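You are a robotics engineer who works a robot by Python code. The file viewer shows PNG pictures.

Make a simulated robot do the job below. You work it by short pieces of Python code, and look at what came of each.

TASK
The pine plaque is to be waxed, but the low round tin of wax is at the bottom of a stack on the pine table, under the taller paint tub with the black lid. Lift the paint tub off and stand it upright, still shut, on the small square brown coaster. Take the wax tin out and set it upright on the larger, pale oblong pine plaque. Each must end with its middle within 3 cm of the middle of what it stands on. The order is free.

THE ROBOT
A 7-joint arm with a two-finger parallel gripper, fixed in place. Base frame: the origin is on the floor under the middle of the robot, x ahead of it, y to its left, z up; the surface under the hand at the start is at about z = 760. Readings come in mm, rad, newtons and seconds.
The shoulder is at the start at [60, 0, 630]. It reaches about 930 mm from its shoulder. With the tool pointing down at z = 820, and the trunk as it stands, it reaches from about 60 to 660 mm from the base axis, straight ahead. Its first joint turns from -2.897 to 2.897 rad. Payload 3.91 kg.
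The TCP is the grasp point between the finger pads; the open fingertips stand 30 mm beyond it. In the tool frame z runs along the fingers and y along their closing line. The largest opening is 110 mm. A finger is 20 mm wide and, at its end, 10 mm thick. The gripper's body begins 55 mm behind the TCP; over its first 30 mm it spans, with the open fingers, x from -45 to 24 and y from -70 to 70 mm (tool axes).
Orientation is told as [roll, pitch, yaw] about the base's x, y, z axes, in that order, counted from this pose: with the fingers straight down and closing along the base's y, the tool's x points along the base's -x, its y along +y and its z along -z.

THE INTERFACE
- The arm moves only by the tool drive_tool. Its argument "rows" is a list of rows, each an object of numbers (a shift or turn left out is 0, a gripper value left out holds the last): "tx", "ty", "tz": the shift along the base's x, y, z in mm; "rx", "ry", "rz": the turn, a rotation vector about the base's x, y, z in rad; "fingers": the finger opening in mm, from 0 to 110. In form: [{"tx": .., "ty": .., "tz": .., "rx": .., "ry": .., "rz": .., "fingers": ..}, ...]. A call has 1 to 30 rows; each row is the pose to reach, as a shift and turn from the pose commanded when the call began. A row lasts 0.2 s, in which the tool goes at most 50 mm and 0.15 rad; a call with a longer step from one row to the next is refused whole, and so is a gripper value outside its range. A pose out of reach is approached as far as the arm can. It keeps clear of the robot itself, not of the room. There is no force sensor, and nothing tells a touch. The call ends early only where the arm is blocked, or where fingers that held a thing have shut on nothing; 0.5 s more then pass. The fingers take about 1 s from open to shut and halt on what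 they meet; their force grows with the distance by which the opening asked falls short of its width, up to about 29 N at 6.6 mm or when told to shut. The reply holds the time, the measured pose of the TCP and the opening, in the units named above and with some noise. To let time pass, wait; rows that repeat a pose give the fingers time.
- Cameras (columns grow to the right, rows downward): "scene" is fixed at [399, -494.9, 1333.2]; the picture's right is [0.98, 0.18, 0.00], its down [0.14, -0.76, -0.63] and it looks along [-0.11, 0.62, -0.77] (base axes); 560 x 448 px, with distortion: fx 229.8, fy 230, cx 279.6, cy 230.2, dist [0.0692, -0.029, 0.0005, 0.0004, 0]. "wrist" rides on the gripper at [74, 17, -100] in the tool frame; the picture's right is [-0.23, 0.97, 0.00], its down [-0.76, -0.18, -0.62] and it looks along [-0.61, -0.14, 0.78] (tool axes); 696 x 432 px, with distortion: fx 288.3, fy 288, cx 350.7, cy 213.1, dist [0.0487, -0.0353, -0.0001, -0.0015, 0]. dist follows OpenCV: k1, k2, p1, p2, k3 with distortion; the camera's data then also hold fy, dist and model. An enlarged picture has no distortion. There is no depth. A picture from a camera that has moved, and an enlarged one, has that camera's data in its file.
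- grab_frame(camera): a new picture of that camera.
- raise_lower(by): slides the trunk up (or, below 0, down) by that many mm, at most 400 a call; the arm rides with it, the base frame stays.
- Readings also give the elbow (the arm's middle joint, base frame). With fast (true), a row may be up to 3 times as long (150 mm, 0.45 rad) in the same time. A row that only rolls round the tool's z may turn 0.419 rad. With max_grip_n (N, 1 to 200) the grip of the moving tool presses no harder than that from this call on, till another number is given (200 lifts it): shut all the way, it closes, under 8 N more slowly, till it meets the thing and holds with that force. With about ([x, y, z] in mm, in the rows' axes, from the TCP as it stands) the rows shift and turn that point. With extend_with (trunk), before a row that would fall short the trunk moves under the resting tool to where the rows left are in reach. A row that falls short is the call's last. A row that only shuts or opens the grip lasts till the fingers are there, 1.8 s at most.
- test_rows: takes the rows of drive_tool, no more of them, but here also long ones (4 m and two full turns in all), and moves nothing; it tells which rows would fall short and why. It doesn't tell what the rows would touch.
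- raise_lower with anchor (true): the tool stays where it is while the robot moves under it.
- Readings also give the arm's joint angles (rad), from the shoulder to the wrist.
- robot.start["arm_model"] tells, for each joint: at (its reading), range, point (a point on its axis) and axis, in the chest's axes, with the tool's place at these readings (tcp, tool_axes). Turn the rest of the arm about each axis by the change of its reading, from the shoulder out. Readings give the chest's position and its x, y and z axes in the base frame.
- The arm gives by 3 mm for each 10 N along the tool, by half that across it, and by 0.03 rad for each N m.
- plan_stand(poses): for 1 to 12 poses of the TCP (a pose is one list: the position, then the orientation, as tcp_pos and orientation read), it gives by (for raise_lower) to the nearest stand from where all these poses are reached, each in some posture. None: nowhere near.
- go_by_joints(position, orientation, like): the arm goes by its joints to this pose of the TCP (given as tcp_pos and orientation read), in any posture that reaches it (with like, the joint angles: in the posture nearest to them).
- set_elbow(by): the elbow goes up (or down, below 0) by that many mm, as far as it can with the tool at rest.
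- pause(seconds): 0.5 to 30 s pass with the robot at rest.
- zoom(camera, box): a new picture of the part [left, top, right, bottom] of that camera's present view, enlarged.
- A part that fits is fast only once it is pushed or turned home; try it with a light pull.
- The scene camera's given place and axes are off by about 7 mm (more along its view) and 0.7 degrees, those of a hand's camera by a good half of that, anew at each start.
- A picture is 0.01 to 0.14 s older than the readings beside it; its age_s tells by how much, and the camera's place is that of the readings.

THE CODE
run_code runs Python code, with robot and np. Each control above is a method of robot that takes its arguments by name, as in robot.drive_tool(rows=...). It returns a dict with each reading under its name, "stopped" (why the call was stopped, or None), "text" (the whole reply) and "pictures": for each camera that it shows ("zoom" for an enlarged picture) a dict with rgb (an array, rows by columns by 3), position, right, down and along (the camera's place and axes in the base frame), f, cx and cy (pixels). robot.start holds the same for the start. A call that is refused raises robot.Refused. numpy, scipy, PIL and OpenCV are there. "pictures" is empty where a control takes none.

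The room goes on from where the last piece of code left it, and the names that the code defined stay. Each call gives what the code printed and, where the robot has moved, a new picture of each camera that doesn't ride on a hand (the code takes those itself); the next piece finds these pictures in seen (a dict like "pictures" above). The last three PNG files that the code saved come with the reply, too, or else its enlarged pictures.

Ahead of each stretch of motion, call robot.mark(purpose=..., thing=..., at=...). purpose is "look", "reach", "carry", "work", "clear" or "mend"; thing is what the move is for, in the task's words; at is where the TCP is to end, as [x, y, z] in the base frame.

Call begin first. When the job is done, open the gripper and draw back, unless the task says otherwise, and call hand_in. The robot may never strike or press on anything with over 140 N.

Request:
begin()

```text
The code runs in /workdir/runs/start0.
time_s: 0.0
tcp_pos: [310.4, -121.5, 975.5]
orientation: [0.0, 0.001, -0.001]
width: 109.9
joint angles: [0.169, -0.166, -0.213, 1.318, -0.04, 1.986, -0.396]
elbow: [33.3, -6.1, 1007.1]
trunk travel left (down, up): [-185.0, 5.0]
chest position: [1.0, 0.0, 630.0]
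chest axes: [[1.0, -0.0002, -0.0004], [0.0002, 1.0, -0.0006], [0.0004, 0.0006, 1.0]]
at 0 s; pictures: scene
```

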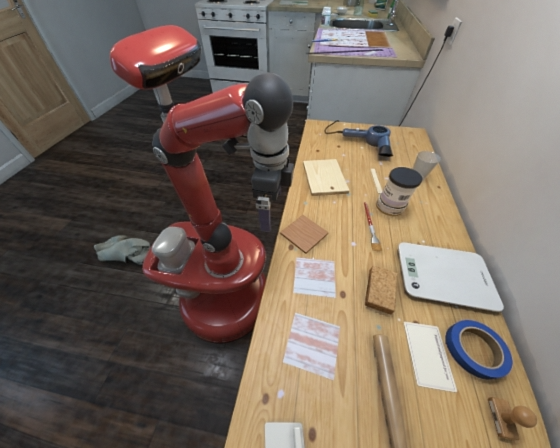

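```python
print(robot.start.keys())
print(robot.start['text'])
print(robot.start['arm_model'])
from PIL import Image
s=robot.start['pictures']['scene']
print({k:v for k,v in s.items() if k!='rgb'})
z1=robot.zoom(camera='scene',box=[270,130,450,274])
z2=robot.zoom(camera='scene',box=[360,152,440,224])
print(z2['text'])
w=robot.grab_frame(camera='wrist')
print(w['text'])
Image.fromarray(z1['pictures']['zoom']['rgb']).save('z1.png')
Image.fromarray(z2['pictures']['zoom']['rgb']).save('z2.png')
Image.fromarray(w['pictures']['wrist']['rgb']).save('w0.png')
print({k:v for k,v in z2['pictures']['zoom'].items() if k!='rgb'},z2['pictures']['zoom']['rgb'].shape)
print({k:v for k,v in w['pictures']['wrist'].items() if k!='rgb'})
```

```text
dict_keys(['stopped', 'text', 'time_s', 'tcp_pos', 'orientation', 'width', 'joint angles', 'elbow', 'trunk travel left (down, up)', 'chest position', 'chest axes', 'pictures', 'arm_model'])
time_s: 0.0
tcp_pos: [310.4, -121.5, 975.5]
orientation: [0.0, 0.001, -0.001]
width: 109.9
joint angles: [0.169, -0.166, -0.213, 1.318, -0.04, 1.986, -0.396]
elbow: [33.3, -6.1, 1007.1]
trunk travel left (down, up): [-185.0, 5.0]
chest position: [1.0, 0.0, 630.0]
chest axes: [[1.0, -0.0002, -0.0004], [0.0002, 1.0, -0.0006], [0.0004, 0.0006, 1.0]]
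{'at': [0.16877, -0.16633, -0.21345, 1.31703, -0.04032, 1.98653, -0.39619], 'range': [[-2.86234, 2.86234], [-1.46608, 2.05949], [-2.56563, 2.56563], [0.03491, 2.56563], [-2.86234, 2.86234], [-2.00713, 2.00713], [-3.00197, 3.00197]], 'point': [[59.8, -0.3, -167.3], [59.8, -0.4, 0.2], [41.4, 2.7, 111.0], [33.3, -4.3, 375.6], [111.9, -38.7, 455.1], [310.2, -121.5, 550.1], [310.2, -121.5, 480.1]], 'axis': [[0.0004, 0.0006, -1.0], [0.168, 0.9858, 0.0007], [-0.1636, 0.0272, 0.9861], [0.3701, 0.9283, 0.0358], [0.8441, -0.3521, 0.4044], [0.3854, 0.9227, -0.001], [0.0, -0.0011, -1.0]], 'slides': [False, False, False, False, False, False, False], 'tcp': [310.2, -121.7, 345.1], 'tool_axes': [[-1.0, -0.0005, 0.0], [-0.0005, 1.0, -0.0011], [0.0, -0.0011, -1.0]]}
{'position': array([ 399. , -494.9, 1333.2]), 'right': array([0.984 , 0.1784, 0.    ]), 'down': array([ 0.138 , -0.7609, -0.634 ]), 'along': array([-0.1131,  0.6239, -0.7733]), 'f': 229.8, 'cx': 279.6, 'cy': 230.2, 'fy': 230.0, 'dist': array([ 0.0692, -0.029 ,  0.0005,  0.0004,  0.    ]), 'model': 'radial', 'age_s': 0.028}
6.28 times; it has an f, cx and cy of its own
taken
{'position': array([ 399. , -494.9, 1333.2]), 'right': array([0.984 , 0.1784, 0.    ]), 'down': array([ 0.138 , -0.7609, -0.634 ]), 'along': array([-0.1131,  0.6239, -0.7733]), 'f': 1443.7, 'cx': -459.8, 'cy': 483.8, 'age_s': 0.028} (445, 560, 3)
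{'position': array([ 237.7, -102.6, 1076.2]), 'right': array([ 0.2262,  0.9741, -0.0024]), 'down': array([ 0.7625, -0.1756,  0.6227]), 'along': array([ 0.6061, -0.1428, -0.7824]), 'f': 288.3, 'cx': 350.7, 'cy': 213.1, 'fy': 288.0, 'dist': array([ 0.0487, -0.0353, -0.0001, -0.0015,  0.    ]), 'model': 'radial', 'age_s': 0.048}
at 0 s; pictures: z1.png, z2.png, w0.png
```

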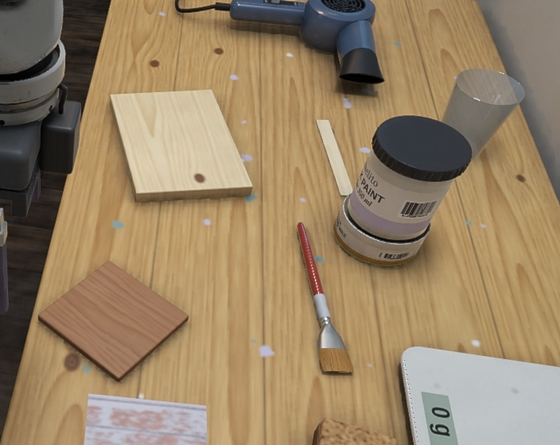

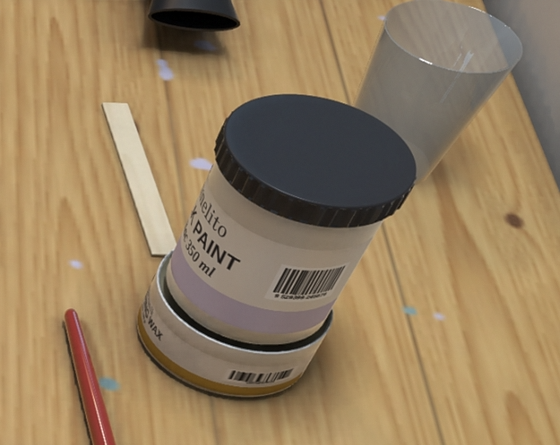

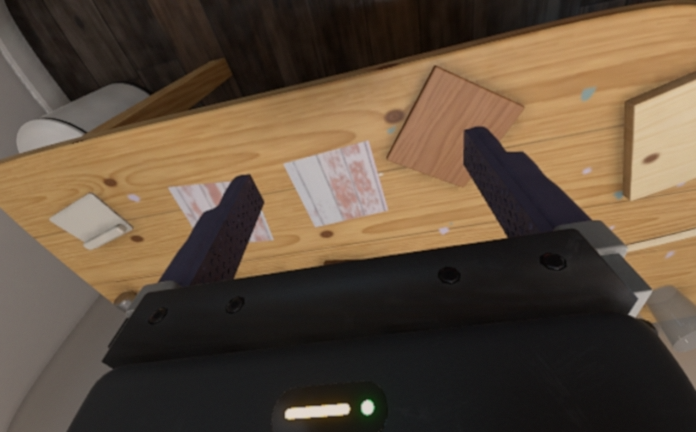

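```python
import cv2
from PIL import ImageDraw
def ray(c,u,v):
    fy=c.get('fy',c['f'])
    if 'dist' in c and c['dist'] is not None:
        K=np.array([[c['f'],0,c['cx']],[0,fy,c['cy']],[0,0,1.]])
        x,y=cv2.undistortPoints(np.array([[[u,v]]],float),K,np.array(c['dist'],float))[0,0]
    else:
        x,y=(u-c['cx'])/c['f'],(v-c['cy'])/fy
    d=x*np.array(c['right'])+y*np.array(c['down'])+np.array(c['along'])
    return d/np.linalg.norm(d)
def bp(c,u,v,z):
    d=ray(c,u,v);p=np.array(c['position']);return p+d*(z-p[2])/d[2]
def proj(c,P):
    P=np.atleast_2d(np.array(P,float))-np.array(c['position'])
    X=np.stack([P@np.array(c['right']),P@np.array(c['down']),P@np.array(c['along'])],1)
    fy=c.get('fy',c['f'])
    K=np.array([[c['f'],0,c['cx']],[0,fy,c['cy']],[0,0,1.]])
    d=np.array(c['dist'],float) if c.get('dist') is not None else np.zeros(5)
    return cv2.projectPoints(X,np.zeros(3),np.zeros(3),K,d)[0][:,0]
def tri(obs):
    A=np.zeros((3,3));b=np.zeros(3)
    for c,u,v in obs:
        d=ray(c,u,v);M=np.eye(3)-np.outer(d,d);A+=M;b+=M@np.array(c['position'])
    P=np.linalg.solve(A,b)
    return P,[float(np.linalg.norm(np.cross(ray(c,u,v),P-np.array(c['position'])))) for c,u,v in obs]
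Z1=z1['pictures']['zoom'];Z2=z2['pictures']['zoom'];W0=w['pictures']['wrist']
Zc=robot.zoom(camera='scene',box=[265,200,345,264])['pictures']['zoom']
Zp=robot.zoom(camera='scene',box=[286,145,366,209])['pictures']['zoom']
Wz=robot.zoom(camera='wrist',box=[370,30,696,240])['pictures']['zoom']
for n,c in [('a',Zc),('b',Zp),('c',Wz)]:
    Image.fromarray(c['rgb']).resize((c['rgb'].shape[1]*2,c['rgb'].shape[0]*2),Image.LANCZOS).save(n+'.png');print(c['rgb'].shape)
```

```text
(445, 560, 3)
(445, 560, 3)
(434, 696, 3)
at 0 s; pictures: a.png, b.png, c.png
```

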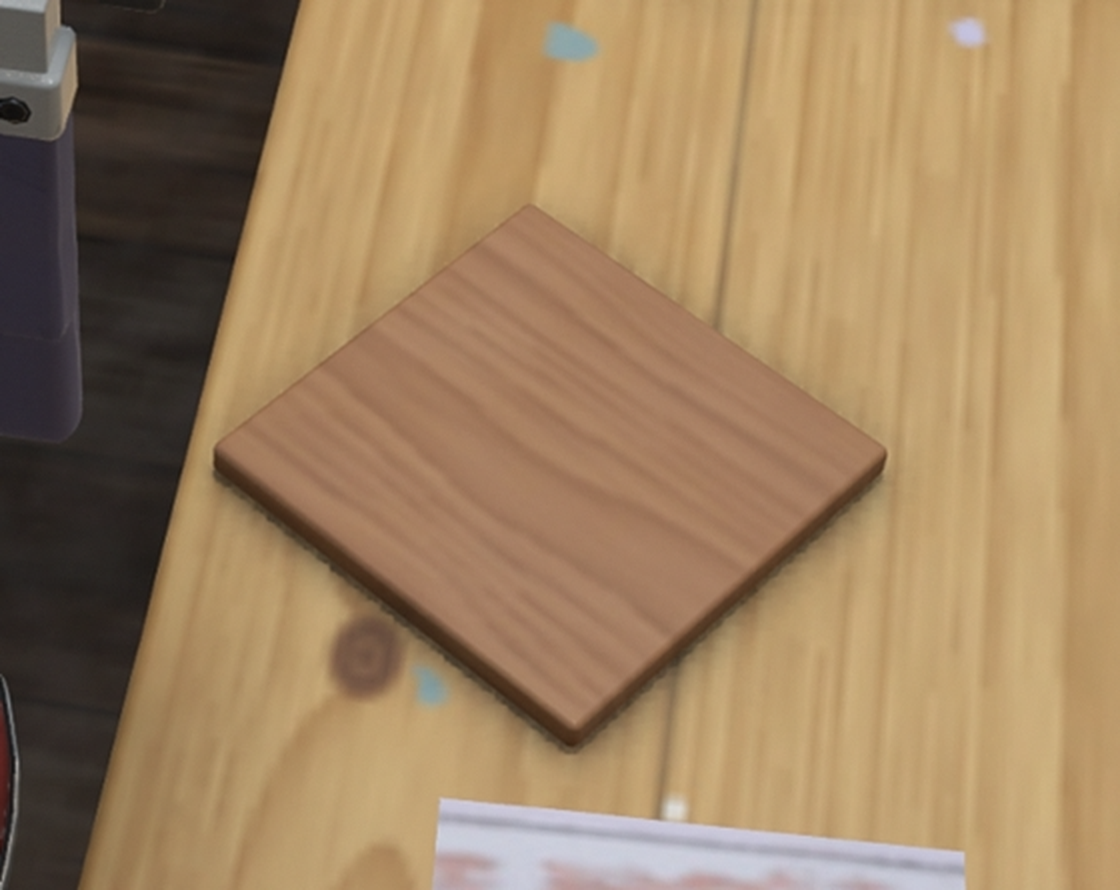

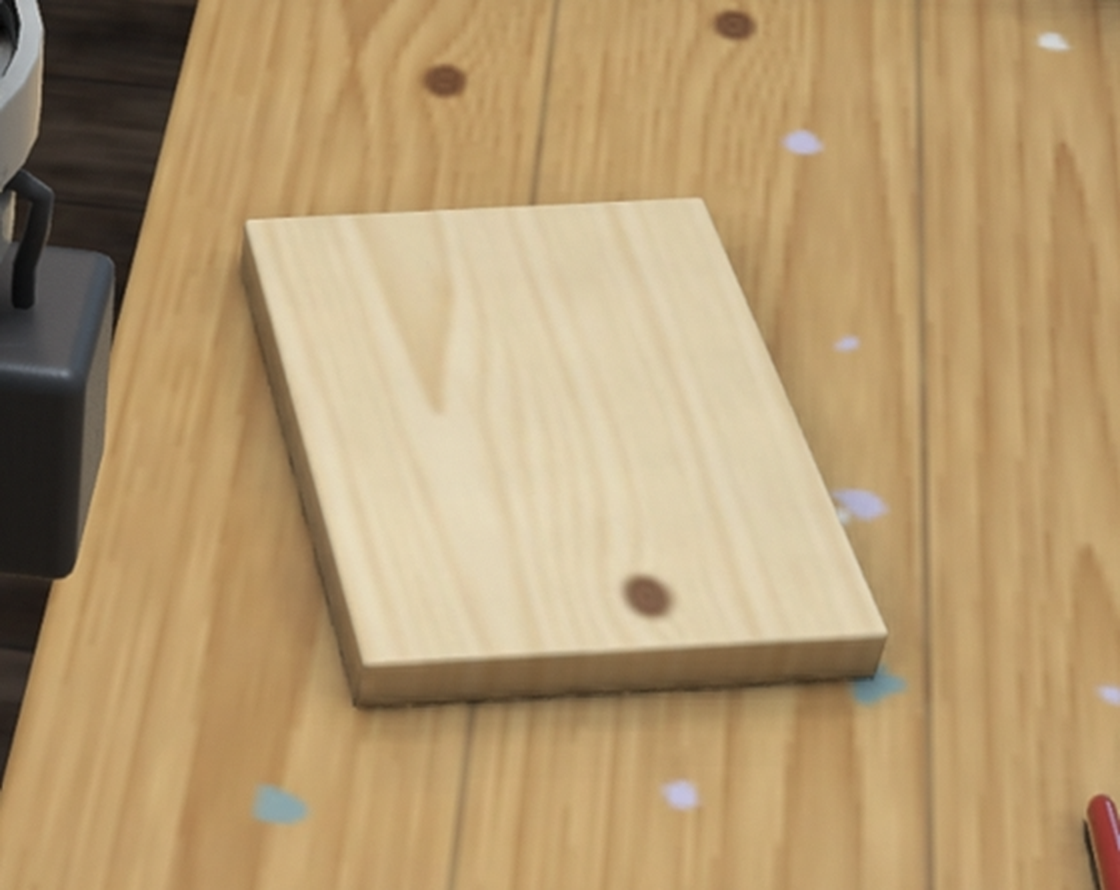

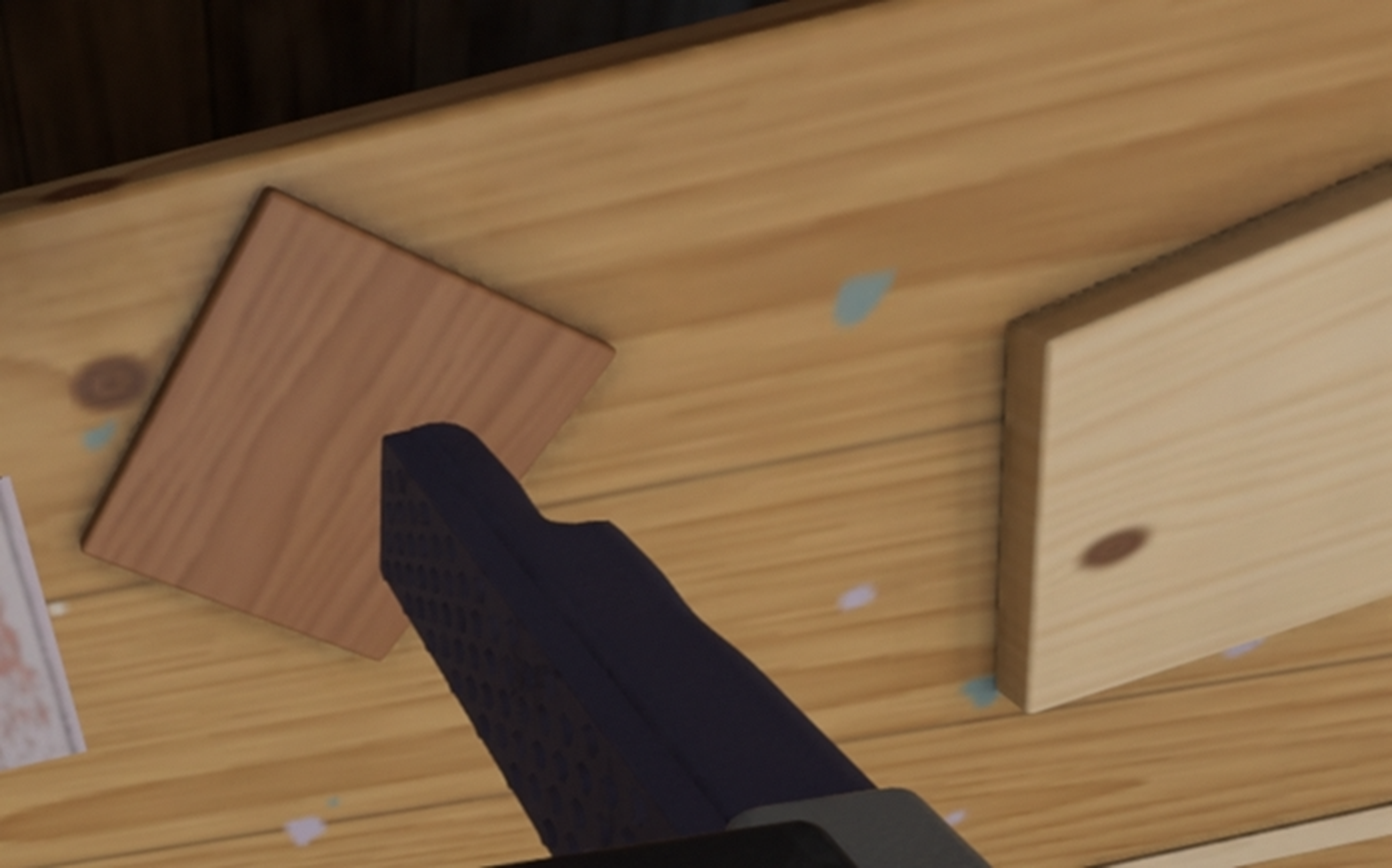

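```python
np.set_printoptions(precision=1,suppress=True)
def h(c,u,v): return (c,(u+.5)/2-.5,(v+.5)/2-.5)
pts={'cL':[h(Zc,214,451),h(Wz,270,189)],'cT':[h(Zc,531,203),h(Wz,616,349)],'cR':[h(Zc,888,452),h(Wz,380,660)],'cB':[h(Zc,572,731),h(Wz,83,548)],
'knot':[h(Zc,366,657),h(Wz,110,382)],'blue1':[h(Zc,430,686),h(Wz,99,436)],'blue2':[h(Zc,568,42),h(Wz,862,297)],'lil':[h(Zc,967,32),h(Wz,857,598)],'wh':[h(Zc,674,808),h(Wz,57,608)],
'pNL':[h(Zp,364,665),h(Wz,1050,342)],'pNR':[h(Zp,886,632),h(Wz,1030,712)],'pNLb':[h(Zp,357,706),h(Wz,1008,323)],'pk':[h(Zp,648,596),h(Wz,1114,547)]}
for k,o in pts.items():
    P,e=tri(o);print(k,P,np.array(e),bp(*o[0],760),bp(*o[1],760))
for z in (766,):
    C=np.array([bp(*pts[k][0],z) for k in ('cL','cT','cR','cB')]);print(C.mean(0),np.linalg.norm(C-np.roll(C,1,0),axis=1))
    C=np.array([bp(*pts[k][1],z) for k in ('cL','cT','cR','cB')]);print(C.mean(0),np.linalg.norm(C-np.roll(C,1,0),axis=1))
C=np.array([bp(*h(Zp,*p),778) for p in [(364,665),(886,632),(701,198),(247,221)]]);print(C,C.mean(0),np.linalg.norm(C-np.roll(C,1,0),axis=1))
Image.fromarray(Z2['rgb']).resize((1120,890),Image.LANCZOS).save('a.png')
```

```text
cL [319.3 -37.2 757.3] [2.2 2.2] [318.1 -41.1 760. ] [320.5 -36.4 760. ]
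cT [381.8  53.3 758.6] [2.2 2.2] [380.6  49.5 760. ] [382.9  54.5 760. ]
cR [472.1  -9.6 758.5] [2.7 2.7] [470.3 -13.8 760. ] [473.5  -7.9 760. ]
cB [409.1 -99.3 757.7] [2.6 2.6] [ 407.2 -103.1  760. ] [410.3 -97.8 760. ]
knot [362.1 -83.4 750.6] [2.4 2.4] [360.9 -91.9 760. ] [360.6 -82.7 760. ]
blue1 [377.1 -88.9 751.2] [2.5 2.5] [375.7 -97.  760. ] [375.6 -87.9 760. ]
blue2 [384.5 119.1 752.4] [2.9 2.9] [383.4 107.4 760. ] [383.1 116.8 760. ]
lil [486.3 141.8 752.7] [3.2 3.2] [483.8 129.3 760. ] [483.4 139.9 760. ]
wh [ 432.7 -110.8  751.2] [2.5 2.5] [ 430.4 -118.7  760. ] [ 429.7 -109.2  760. ]
pNL [401.4 159.8 767.7] [3. 3.] [400.4 164.3 760. ] [407.7 170.2 760. ]
pNR [535.7 198.3 767.1] [3. 3.] [536.3 202.3 760. ] [545.5 209.5 760. ]
pNLb [401.  159.7 753. ] [2.7 2.7] [400. 148. 760.] [399.4 157.2 760. ]
pk [473.1 200.4 768. ] [2.9 2.9] [473.2 205.8 760. ] [481.6 212.3 760. ]
[394.1 -32.  766. ] [107.5 108.9 108.6 108.3]
[393.8 -23.4 766. ] [106.8 108.2 108.  107.8]
[[400.3 143.6 778. ]
 [532.  180.4 778. ]
 [479.8 367.9 778. ]
 [348.6 332.2 778. ]] [440.2 256.  778. ] [195.6 136.7 194.6 136. ]
at 0 s; pictures: a.png
```

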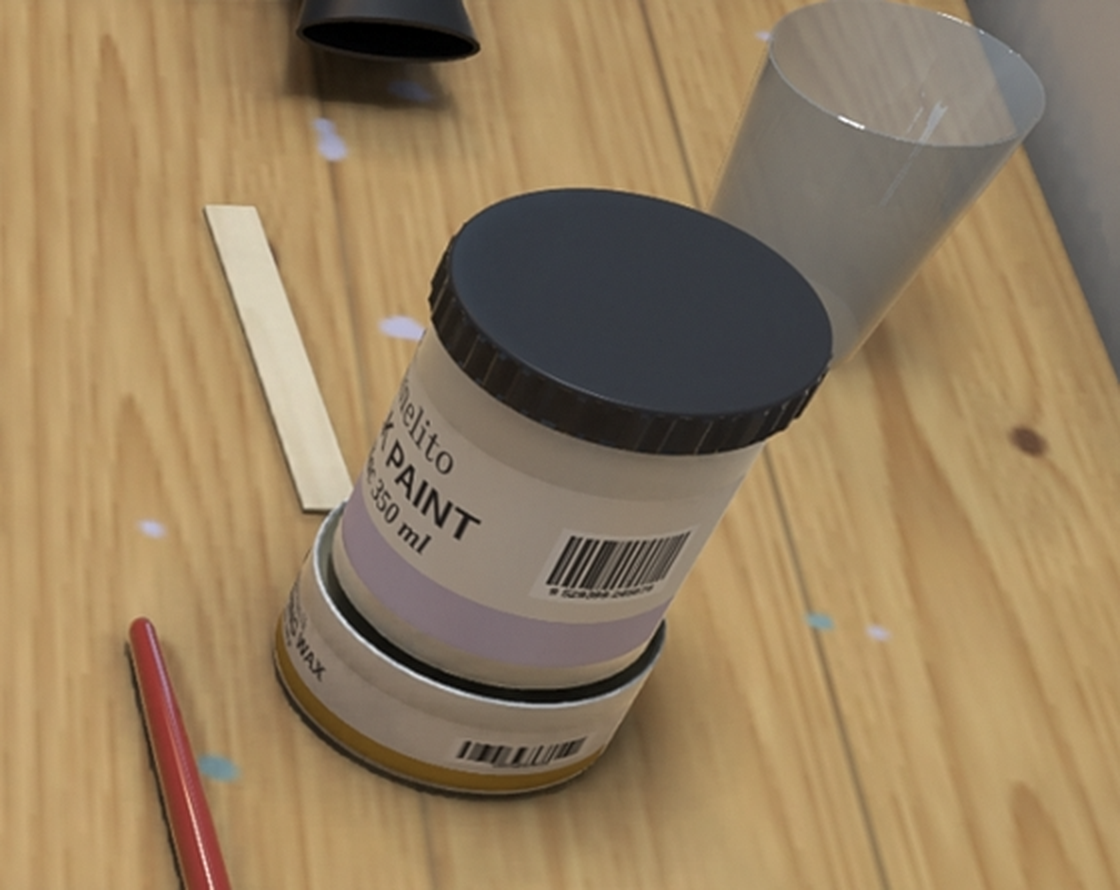

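```python
from scipy.optimize import least_squares
def circ(c,pp,z):
    P=np.array([bp(*h(c,*p),z) for p in pp])[:,:2]
    r=least_squares(lambda q:np.linalg.norm(P-q[:2],axis=1)-q[2],[*P.mean(0),40]);return r.x,np.abs(r.fun).max()
tinb=[(275,660),(290,700),(330,739),(400,778),(480,795),(550,790),(595,766)]
tint=[(314,555),(322,590),(360,636),(430,679),(530,704),(600,700),(648,673),(665,630),(330,515)]
tubb=[(333,560),(345,595),(400,645),(470,677),(540,689),(600,681),(640,655)]
lidt=[(451,270),(470,220),(520,195),(590,188),(700,210),(790,265),(832,340),(800,395),(700,417),(600,402),(510,355),(465,310)]
lidb=[(431,310),(460,365),(530,418),(610,447),(690,455),(760,443),(810,410)]
cupt=[(769,45),(790,88),(850,124),(950,146),(1020,135),(1045,100),(1010,50),(950,18),(800,10)]
for n,pp,zs in [('tinb',tinb,[752,756,760]),('tint',tint,range(775,800,5)),('tubb',tubb,range(775,800,5)),('lidb',lidb,range(850,890,5)),('lidt',lidt,range(860,900,5)),('cup',cupt,range(850,890,10))]:
    for z in zs: print(n,z,*circ(Z2,pp,z))
print(bp(*h(Z2,765,320),754))
```

```text
tinb 752 [675.9 149.6  47.4] 0.5158781723432782
tinb 756 [674.  145.2  47.1] 0.5123277377390281
tinb 760 [672.1 140.7  46.7] 0.5087773025783093
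tint 775 [681.4 162.8  47.2] 0.7826511801476741
tint 780 [678.9 156.9  46.8] 0.7756406897990544
tint 785 [676.4 151.1  46.3] 0.7686301993204054
tint 790 [673.9 145.2  45.9] 0.7616197091019785
tint 795 [671.3 139.3  45.5] 0.7546092181973165
tubb 775 [682.8 166.1  43.8] 0.4267187344377561
tubb 780 [680.3 160.1  43.4] 0.42289646013723825
tubb 785 [677.7 154.2  43. ] 0.41907418548080955
tubb 790 [675.2 148.3  42.6] 0.4152519106867274
tubb 795 [672.6 142.4  42.2] 0.41142963621680195
lidb 850 [690.  180.4  48.5] 0.3746242973788938
lidb 855 [686.9 173.4  48. ] 0.3707478042153767
lidb 860 [683.9 166.4  47.5] 0.3668713110692394
lidb 865 [680.9 159.4  47. ] 0.3629948179622744
lidb 870 [677.9 152.4  46.5] 0.3591183248842853
lidb 875 [674.9 145.4  46. ] 0.3552418316846655
lidb 880 [671.9 138.5  45.5] 0.3513653385740625
lidb 885 [668.9 131.5  45. ] 0.3474888453416156
lidt 860 [690.6 182.8  47.6] 0.7886476775995988
lidt 865 [687.5 175.6  47.1] 0.7803145444541286
lidt 870 [684.4 168.5  46.6] 0.7719814118549095
lidt 875 [681.3 161.3  46.1] 0.763648279501318
lidt 880 [678.2 154.1  45.6] 0.7553151455867635
lidt 885 [675.2 147.   45.1] 0.7469820130823379
lidt 890 [672.1 139.8  44.6] 0.7386488800558695
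lidt 895 [669.  132.7  44.1] 0.7303157475403381
cup 850 [789.4 320.6  36.9] 0.45320754403999075
cup 860 [781.3 303.7  36.2] 0.44382824866261217
cup 870 [773.2 286.8  35.4] 0.43444895329906785
cup 880 [765.1 269.9  34.6] 0.4250696577960156
[793.6 330.1 754. ]
at 0 s; pictures: none, as the robot has not moved
```

```python
from scipy.spatial.transform import Rotation as Ro, Slerp
R0=np.diag([-1.,1,-1])
def ori(lean,yaw): return Ro.from_euler('xyz',[0,-np.radians(lean),np.radians(yaw)])
def axis(R): return R.apply([0,0,-1.])
cur=dict(p=np.array(robot.start['tcp_pos'],float),R=Ro.from_euler('xyz',robot.start['orientation']))
def row(p,R,f=None):
    d=np.array(p)-cur['p'];r=(R*cur['R'].inv()).as_rotvec()
    o=dict(tx=float(d[0]),ty=float(d[1]),tz=float(d[2]),rx=float(r[0]),ry=float(r[1]),rz=float(r[2]))
    if f is not None:o['fingers']=float(f)
    return o
for lean,y1,y2 in [(60,13,0),(60,13,13),(60,30,30),(60,30,45),(60,40,60),(65,30,45)]:
    Ra,Rb=ori(lean,y1),ori(lean,y2)
    g=np.array([675,147,843])-15*axis(Ra);pl=np.array([395,-24,815])-15*axis(Rb)
    Rt=ori(30,20);gt=np.array([675,147,777])-15*axis(Rt);pt=np.array([440,270,792])-15*axis(Rt)
    rows=[row(g-90*axis(Ra),Ra),row(g,Ra),row(g+[0,0,40],Ra),row(pl+[0,0,50],Rb),row(pl,Rb),row(pl-80*axis(Rb),Rb),row(pl-80*axis(Rb)+[0,0,70],Rb),row(gt-80*axis(Rt),Rt),row(gt,Rt),row(pt,Rt),row(pt-100*axis(Rt),Rt)]
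    print(lean,y1,y2,robot.test_rows(rows=rows)['text'])
G=robot.zoom(camera='scene',box=[200,120,340,232])['pictures']['zoom']
Image.fromarray(G['rgb']).resize((1120,890),Image.LANCZOS).save('a.png')
```

```text
60 13 0 every row is in reach
60 13 13 every row is in reach
60 30 30 every row is in reach
60 30 45 every row is in reach
60 40 60 every row is in reach
65 30 45 every row is in reach
at 0 s; pictures: scene, a.png
```

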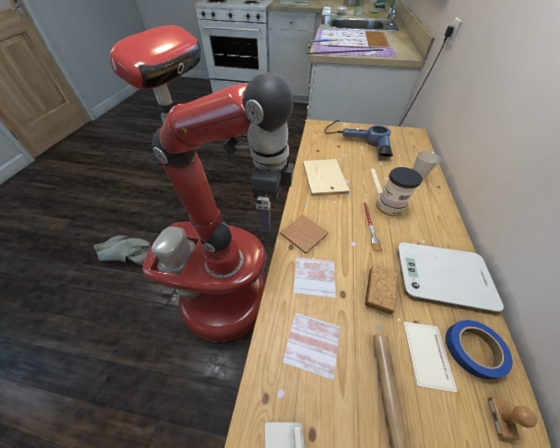

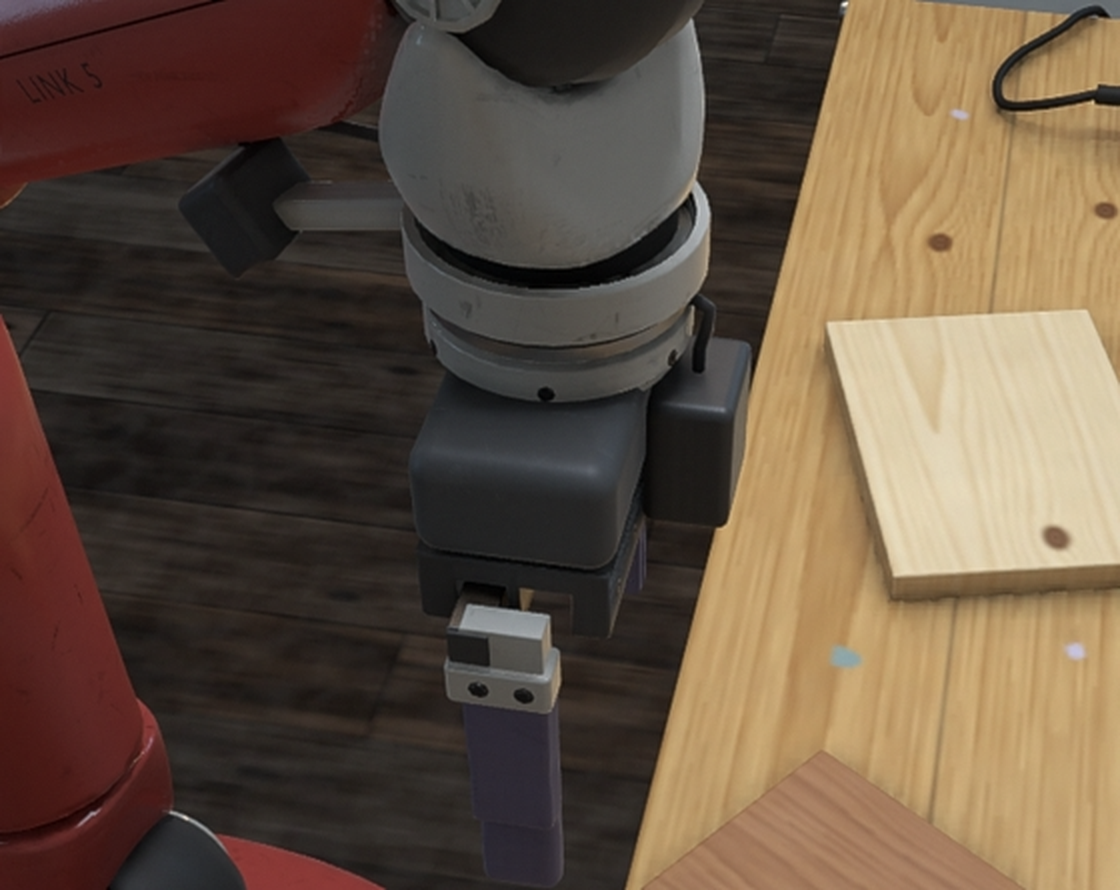

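```python
from scipy.interpolate import BSpline
def path(ctrl,R1=None,step=32,rstep=0.10,rwin=(0,1),f=None,nmin=3):
    P=np.vstack([cur['p']]+[np.array(c,float) for c in ctrl]);k=min(2,len(P)-1)
    t=np.r_[[0]*k,np.linspace(0,1,len(P)-k+1),[1]*k]
    Q=BSpline(t,P,k)(np.linspace(0,1,400));L=np.r_[0,np.cumsum(np.linalg.norm(np.diff(Q,axis=0),axis=1))]
    R1=cur['R'] if R1 is None else R1
    ang=(R1*cur['R'].inv()).magnitude()
    n=int(min(30,max(nmin,np.ceil(1.5*L[-1]/step),np.ceil(1.5*ang/rstep/(rwin[1]-rwin[0])))))
    sl=Slerp([0,1],Ro.concatenate([cur['R'],R1]));rows=[];poses=[]
    for i in range(1,n+1):
        u=i/n;s_=3*u*u-2*u**3
        p=np.array([np.interp(s_*L[-1],L,Q[:,j]) for j in range(3)])
        R=sl(float(np.clip((s_-rwin[0])/(rwin[1]-rwin[0]),0,1)))
        rows.append(row(p,R,f));poses.append((p,R))
    return rows,poses
def go(*a,kw={},**k):
    rows,poses=path(*a,**k)
    t=robot.test_rows(rows=rows)['text']
    if 'every row is in reach' not in t: raise RuntimeError(t)
    r=robot.drive_tool(rows=rows,**kw);print(r['text'])
    if r['stopped']:
        cur.update(p=np.array(r['tcp_pos'],float),R=Ro.from_euler('xyz',r['orientation']));raise RuntimeError(r['stopped'])
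    cur.update(p=poses[-1][0],R=poses[-1][1]);return r
def save(c,n,k=2): Image.fromarray(c['rgb']).resize((c['rgb'].shape[1]*k,c['rgb'].shape[0]*k),Image.LANCZOS).save(n)
Ra=ori(62,25);g=np.array([675,147,843])-14*axis(Ra);pre=g-80*axis(Ra);print(g,pre)
robot.mark(purpose='reach',thing='paint tub with the black lid',at=g.tolist())
r=go([pre+[-110,-70,60],pre],Ra,step=42,rstep=0.12,rwin=(0,0.92))
W1=robot.grab_frame(camera='wrist')['pictures']['wrist'];save(W1,'a.png')
S1=robot.zoom(camera='scene',box=[330,140,440,228])['pictures']['zoom'];save(S1,'b.png')
```

```text
[663.8 141.8 849.6] [599.8 111.9 887.1]
time_s: 4.3
tcp_pos: [599.2, 112.2, 886.3]
orientation: [-0.009, -1.078, 0.444]
width: 109.9
joint angles: [-0.166, -0.023, -0.073, 1.766, 0.738, 0.45, -0.857]
elbow: [89.0, 1.4, 1004.5]
joints allow a turn about the tool's z of: [3.84, -2.094]
trunk travel left (down, up): [-185.0, 5.0]
chest position: [1.3, 0.3, 630.0]
chest axes: [[1.0, 0.0, -0.0012], [0.0, 1.0, -0.0012], [0.0012, 0.0012, 1.0]]
at 4 s; pictures: scene, a.png, b.png
```

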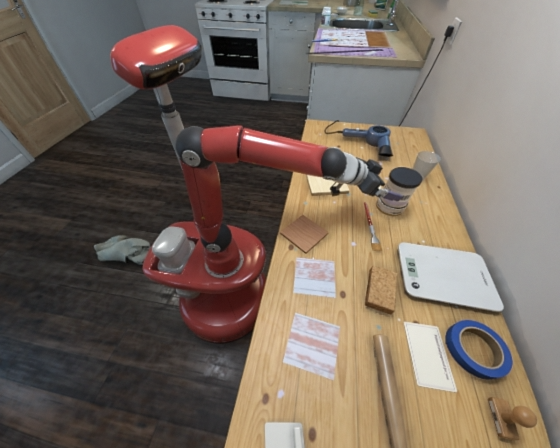

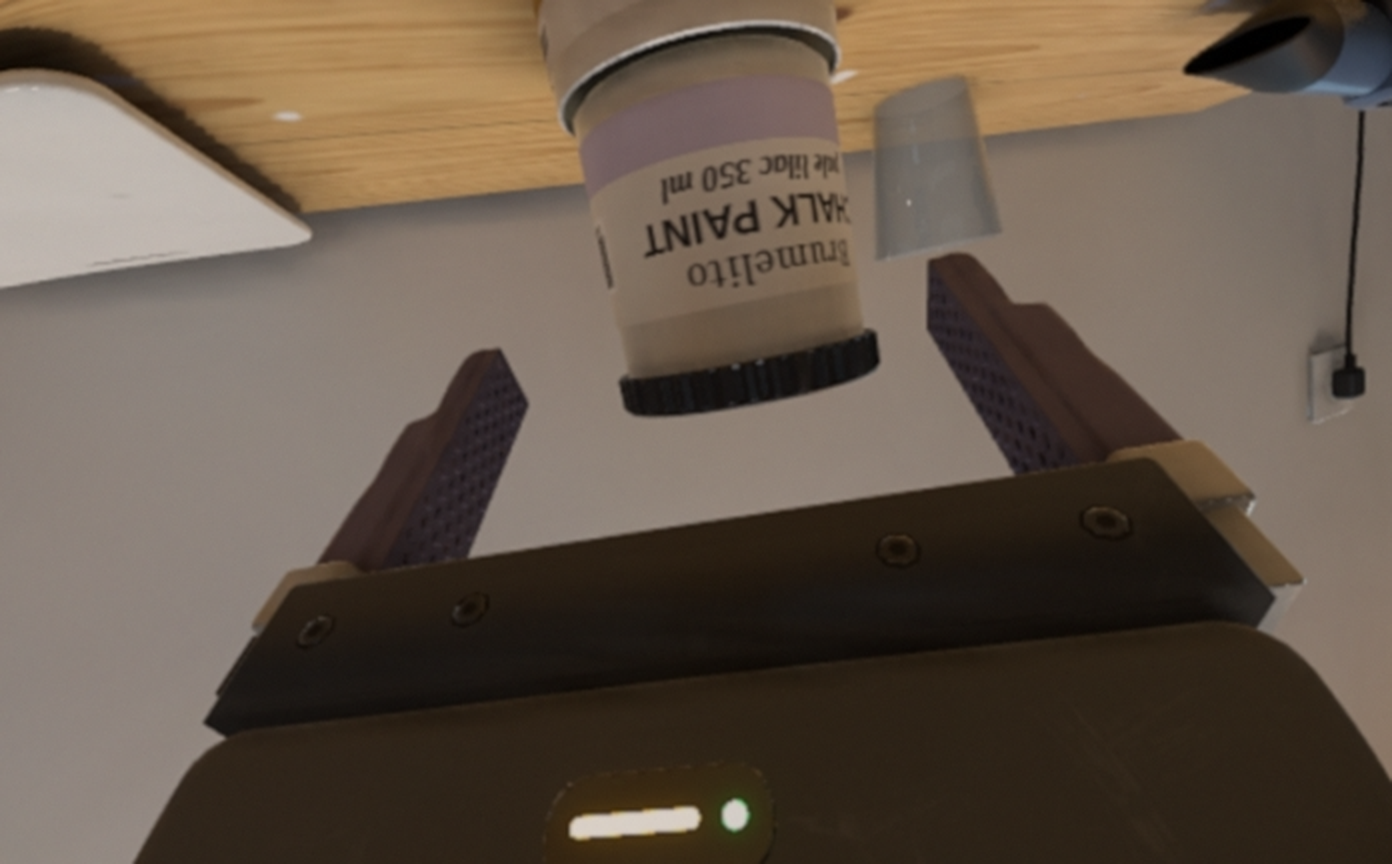

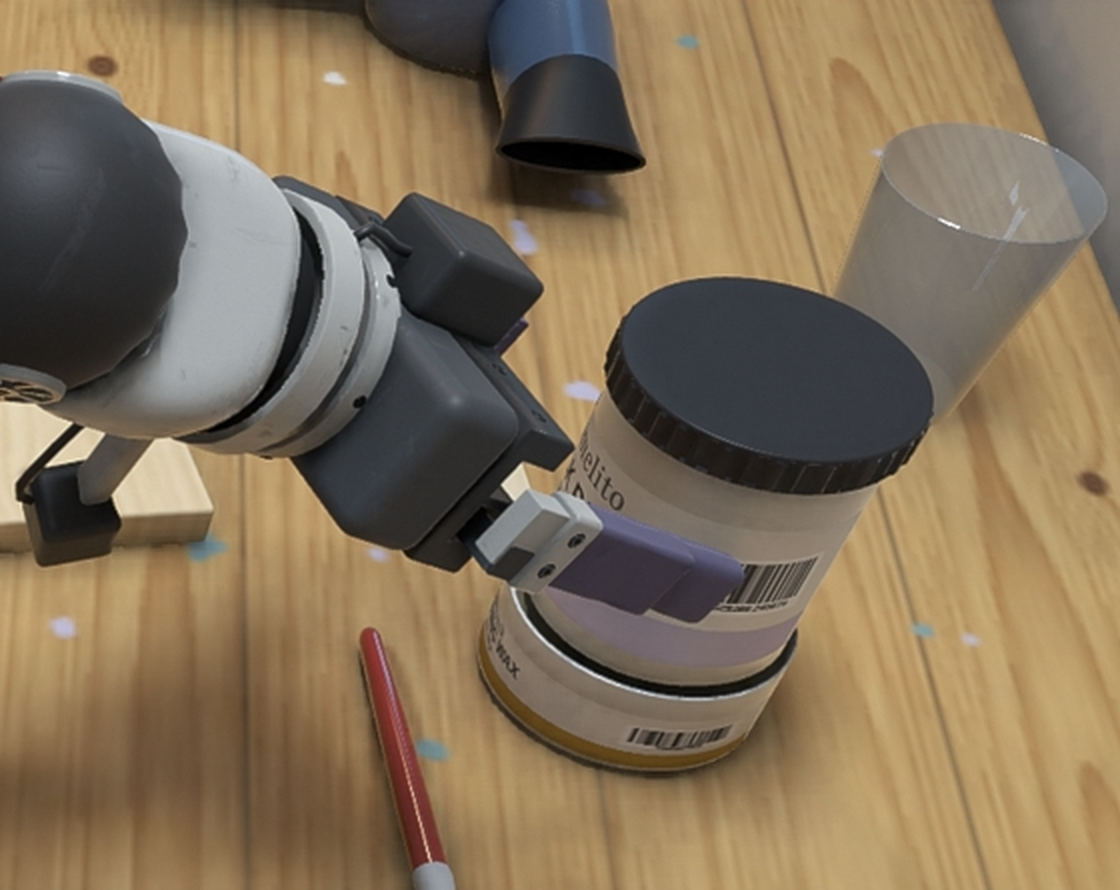

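```python
def adj(c,e):
    M=np.array([c['right'],c['down'],c['along']]).T
    o=dict(c);o['position']=np.array(c['position'])+M@e[:3]
    M2=M@Ro.from_rotvec(e[3:]).as_matrix();o['right'],o['down'],o['along']=M2.T;return o
def toolpt(r,q): return np.array(r['tcp_pos'])+Ro.from_euler('xyz',r['orientation']).as_matrix()@R0@np.array(q,float)
r1=r
fing=[((10,-55,30),(499,349)),((-10,-55,30),(528,404)),((10,55,30),(928,260)),((-10,55,30),(928,329))]
for q,p in fing: print(proj(W1,toolpt(r1,q))*2+.5,p)
print('scene',proj(S1,[toolpt(r1,q) for q in [(10,-65,30),(-10,-65,30),(-10,-55,30)]])*2+.5)
w_tint=[(563,115),(580,90),(620,62),(680,38),(750,26),(800,29),(830,42),(839,58)]
w_lidt=[(626,408),(660,416),(720,412),(790,399),(850,381),(877,366)]
w_lidb=[(640,379),(700,371),(770,358),(840,341)]
w_side_tub=[(582,160),(600,255),(626,365),(833,100),(848,220),(861,325)]
w_side_lid=[(621,390),(878,348)]
w_side_tin=[(541,40),(556,105),(836,15),(840,50)]
s_side_tub=[(428,328),(352,495),(762,450),(668,612)]
def cres(c,pp,x,y,z,rad):
    a=np.linspace(0,2*np.pi,361);U=proj(c,np.c_[x+rad*np.cos(a),y+rad*np.sin(a),z+0*a])*2+.5
    out=[]
    for p in pp:
        i=np.argmin(np.linalg.norm((U[1:]+U[:-1])/2-p,axis=1));t=U[i+1]-U[i];d=np.array(p)-U[i]
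        out.append((t[0]*d[1]-t[1]*d[0])/np.linalg.norm(t))
    return np.array(out)
def sres(c,pp,x,y,rad):
    out=[]
    for p in pp:
        d=ray(*h(c,*p))[:2];d/=np.linalg.norm(d);v=np.array([x,y])-c['position'][:2]
        out.append(abs(d[0]*v[1]-d[1]*v[0])-rad)
    return np.array(out)
tabk=['knot','blue1','blue2','lil','wh','pNLb']
def res(q):
    es,ew=q[:6],q[6:12];zt,zc,zp,tx,ty,tr,tz,ux,uy,ur,lr,lb,lt=q[12:]
    R=[es/np.array([4,4,7,.008,.008,.008]),ew/np.array([2.5,2.5,4,.005,.005,.005])]
    for k,o in pts.items():
        z=zt if k in tabk else zc if k[0]=='c' else zp
        R.append((bp(adj(o[0][0],es),*o[0][1:],z)-bp(adj(o[1][0],ew),*o[1][1:],z))[:2]/0.8)
    S=adj(Z2,es);W=adj(W1,ew)
    for t,p in fing: R.append((proj(W,toolpt(r1,t))[0]*2+.5-p)/5)
    R+=[cres(S,tinb,tx,ty,zt,tr)/3,cres(S,tint,tx,ty,tz,tr-.7)/3,cres(S,lidt,ux,uy,lt,lr-1)/3,cres(S,lidb,ux,uy,lb,lr)/3,sres(S,s_side_tub,ux,uy,ur)/.6]
    R+=[cres(W,w_tint,tx,ty,tz-.5,tr-.3)/4,cres(W,w_lidt,ux,uy,lt-.5,lr-.3)/4,sres(W,w_side_tub,ux,uy,ur)/.7,sres(W,w_side_lid,ux,uy,lr)/.7,sres(W,w_side_tin,tx,ty,tr)/.7]
    return np.concatenate(R)
q0=np.r_[np.zeros(12),754,760,769,675,147,46.5,788,675,147,42.5,46,874,885]
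sol=least_squares(res,q0,x_scale=np.r_[[1,1,1,.002,.002,.002]*2,np.ones(13)],loss='soft_l1')
np.set_printoptions(precision=3,suppress=True);print(sol.x,sol.cost);np.set_printoptions(precision=1);print(sol.fun)
print(np.sqrt(np.diag(np.linalg.inv(sol.jac.T@sol.jac))))
es,ew=sol.x[:6],sol.x[6:12];zt,zc,zp,tx,ty,tr,tz,ux,uy,ur,lr,lb,lt=sol.x[12:]
coaster=np.mean([bp(adj(Zc,es),*pts[k][0][1:],zc) for k in ('cL','cT','cR','cB')],0)
plaque=np.mean([bp(*h(adj(Zp,es),*p),zp) for p in [(364,665),(886,632),(701,198),(247,221)]],0)
print(coaster,plaque)
for z in np.arange(tz-4,tz+6,2):print(z,circ(adj(Z2,es),tubb,z))
```

```text
[[486.2 343.8]] (499, 349)
[[519.3 404.5]] (528, 404)
[[924.7 249.2]] (928, 260)
[[923.9 324.4]] (928, 329)
scene [[686.9 595.6]
 [740.2 543.9]
 [720.1 521.4]]
[ -3.775  -6.631  -1.247   0.002   0.003  -0.006  -1.896  -0.673  -6.341
  -0.004   0.     -0.001 761.946 768.46  776.046 671.699 152.689  46.67
 796.763 671.352 151.771  42.229  46.093 882.854 893.846] 12.90339119419136
[-0.9 -1.7 -0.2  0.2  0.4 -0.7 -0.8 -0.3 -1.6 -0.8  0.  -0.2  0.1  0.4
  0.7  1.5  0.1  0.2 -0.1 -0.6  0.2 -0.3 -0.1 -0.  -0.1 -0.1 -0.3 -0.9
  0.3 -0.2 -0.5 -0.5  0.3 -0.1  0.1  0.5 -0.1  0.4  0.6 -0.4  0.9  0.2
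 -1.  -0.4 -1.2  0.  -0.3  0.4 -0.4 -0.3 -0.5  0.2  0.4  0.8  0.9  0.
 -0.4 -0.2  0.7  0.5 -0.7 -0.1 -0.5  0.1  0.2  0.4  0.6 -0.3 -0.6  0.
  0.1  0.8 -0.1 -0.1 -0.4 -0.3  0.3  0.3 -0.1 -0.2  0.9  0.   0.1 -0.5
 -0.  -0.5 -0.6 -0.3  0.1  0.1 -0.2 -0.5 -0.3 -0.8  0.3 -0.4 -0.4 -0.
  0.5 -0.9  0.8  0.2  1.1  0.2 -0.8 -0.1 -0.1  0.   0.   0.2 -0.1]
[2.8 2.9 3.4 0.  0.  0.  1.1 1.  1.1 0.  0.  0.  1.4 1.6 1.8 2.2 1.4 0.4
 1.1 2.  1.2 0.3 0.3 1.  0.8]
[391.6 -23.6 768.5] [437.7 274.1 776. ]
792.7626607117841 (array([674.9, 160.6,  43. ]), np.float64(0.4339017812733701))
794.7626607117841 (array([673.8, 158.2,  42.9]), np.float64(0.43231124760212225))
796.7626607117841 (array([672.8, 155.9,  42.7]), np.float64(0.4307207144063625))
798.7626607117841 (array([671.8, 153.5,  42.6]), np.float64(0.42913018079647003))
800.7626607117841 (array([670.7, 151.1,  42.4]), np.float64(0.42753964739236494))
at 4 s; pictures: none, as the robot has not moved
```

```python
cg=np.array([ux,uy,853.]);g=cg-14*axis(Ra)
robot.mark(purpose='reach',thing='paint tub with the black lid',at=g.tolist())
r=go([g+[0.4,-0.3,0.5]],step=26)
r2=robot.drive_tool(rows=[{'fingers':0}],max_grip_n=26);print(r2['text'])
W2=robot.grab_frame(camera='wrist')['pictures']['wrist'];save(W2,'a.png')
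S2=robot.zoom(camera='scene',box=[330,140,440,228])['pictures']['zoom'];save(S2,'b.png')
```

```text
time_s: 5.8
tcp_pos: [659.8, 146.8, 860.7]
orientation: [-0.009, -1.078, 0.444]
width: 109.9
joint angles: [-0.199, 0.154, -0.045, 1.63, 0.723, 0.382, -0.819]
elbow: [154.1, 16.7, 995.4]
joints allow a turn about the tool's z of: [4.014, -3.665]
trunk travel left (down, up): [-185.0, 5.0]
chest position: [1.6, 0.4, 630.0]
chest axes: [[1.0, 0.0, -0.0018], [0.0, 1.0, -0.0015], [0.0018, 0.0015, 1.0]]
time_s: 6.9
tcp_pos: [660.5, 148.0, 860.4]
orientation: [0.0, -1.082, 0.436]
width: 83.6
joint angles: [-0.192, 0.154, -0.04, 1.634, 0.742, 0.379, -0.836]
elbow: [154.1, 16.7, 995.4]
joints allow a turn about the tool's z of: [4.014, -3.665]
trunk travel left (down, up): [-185.0, 5.0]
chest position: [1.6, 0.5, 630.0]
chest axes: [[1.0, 0.0, -0.0018], [0.0, 1.0, -0.0015], [0.0018, 0.0015, 1.0]]
at 7 s; pictures: scene, a.png, b.png
```

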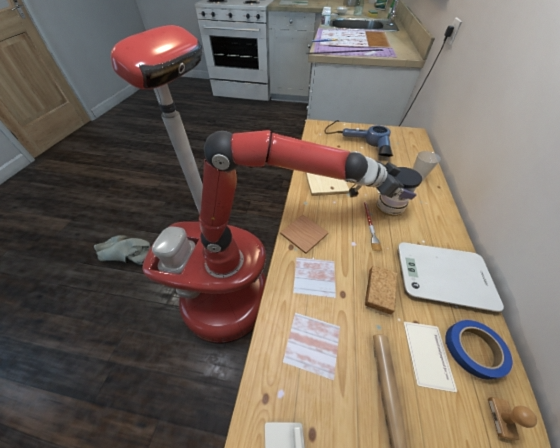

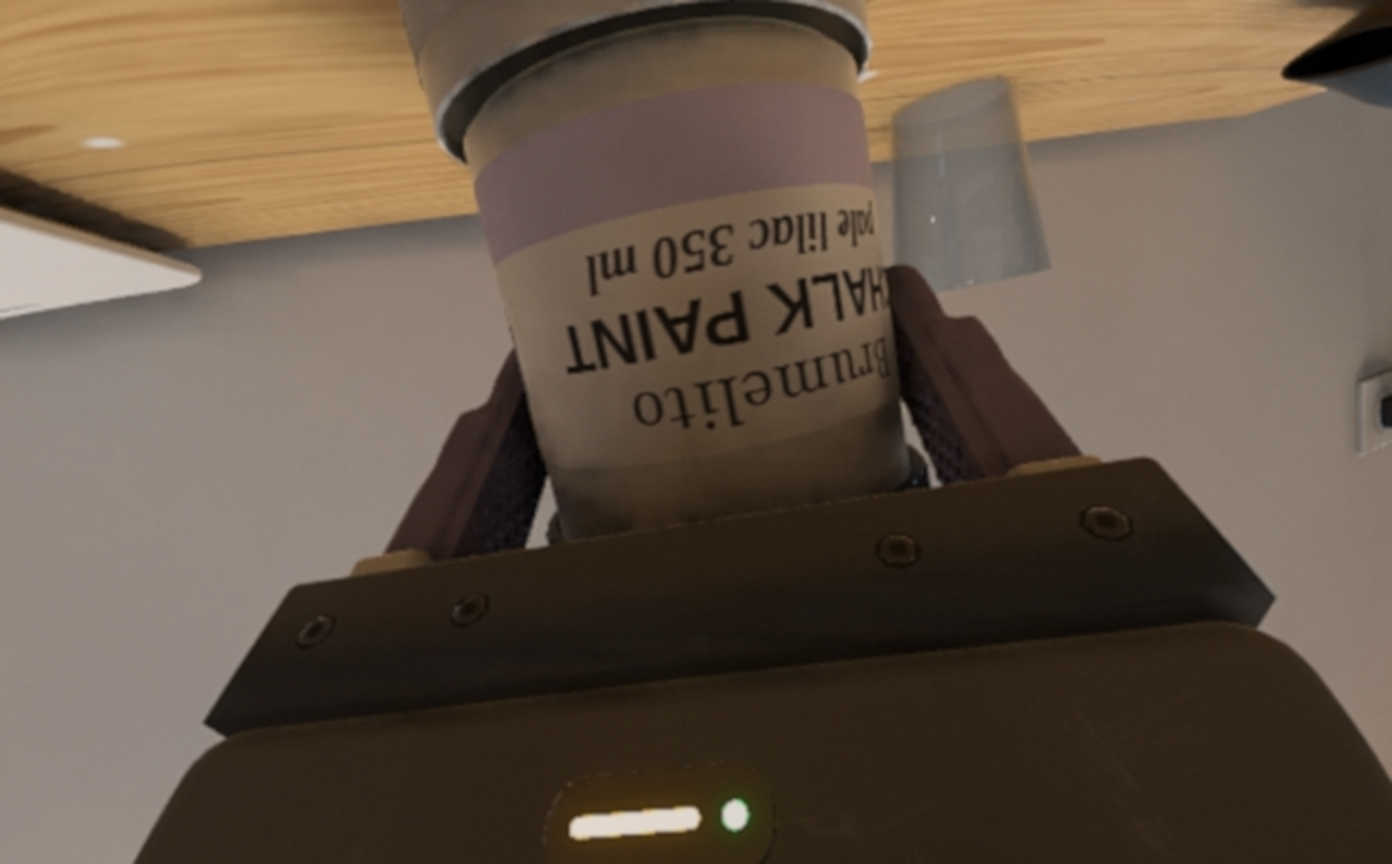

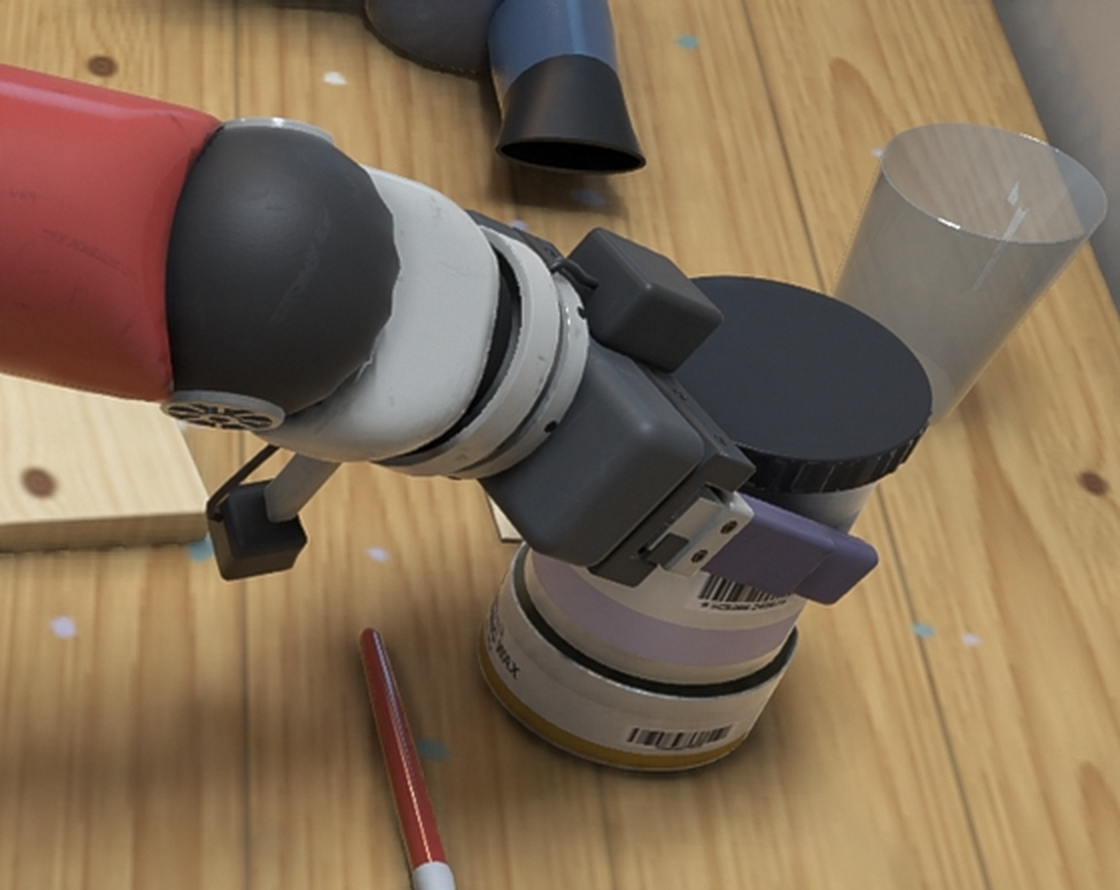

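```python
off=cur['p']-np.array([ux,uy,tz])
place=coaster+off;print(off,place)
robot.mark(purpose='carry',thing='paint tub onto the brown coaster',at=place.tolist())
p0=cur['p'].copy()
r=go([p0+[0,0,25],p0+[-8,-5,48],place+[8,5,70],place+[0,0,35],place+[0,0,12]],step=32)
W3=robot.grab_frame(camera='wrist')['pictures']['wrist'];save(W3,'a.png')
S3=robot.zoom(camera='scene',box=[250,170,360,258])['pictures']['zoom'];save(S3,'b.png')
T3=robot.zoom(camera='scene',box=[355,170,435,234])['pictures']['zoom'];save(T3,'c.png')
```

```text
[-10.8  -5.5  63.3] [380.8 -29.1 831.8]
time_s: 11.6
tcp_pos: [381.1, -30.5, 843.6]
orientation: [-0.005, -1.082, 0.441]
width: 83.5
joint angles: [-0.145, -0.62, -0.41, 2.306, 0.712, 0.653, -1.145]
elbow: [-122.0, -40.2, 953.1]
joints allow a turn about the tool's z of: [2.793, -3.665]
trunk travel left (down, up): [-185.0, 5.0]
chest position: [-1.1, -0.1, 630.1]
chest axes: [[1.0, 0.0, 0.0003], [0.0, 1.0, -0.0005], [-0.0003, 0.0005, 1.0]]
at 12 s; pictures: scene, a.png, b.png, c.png
```

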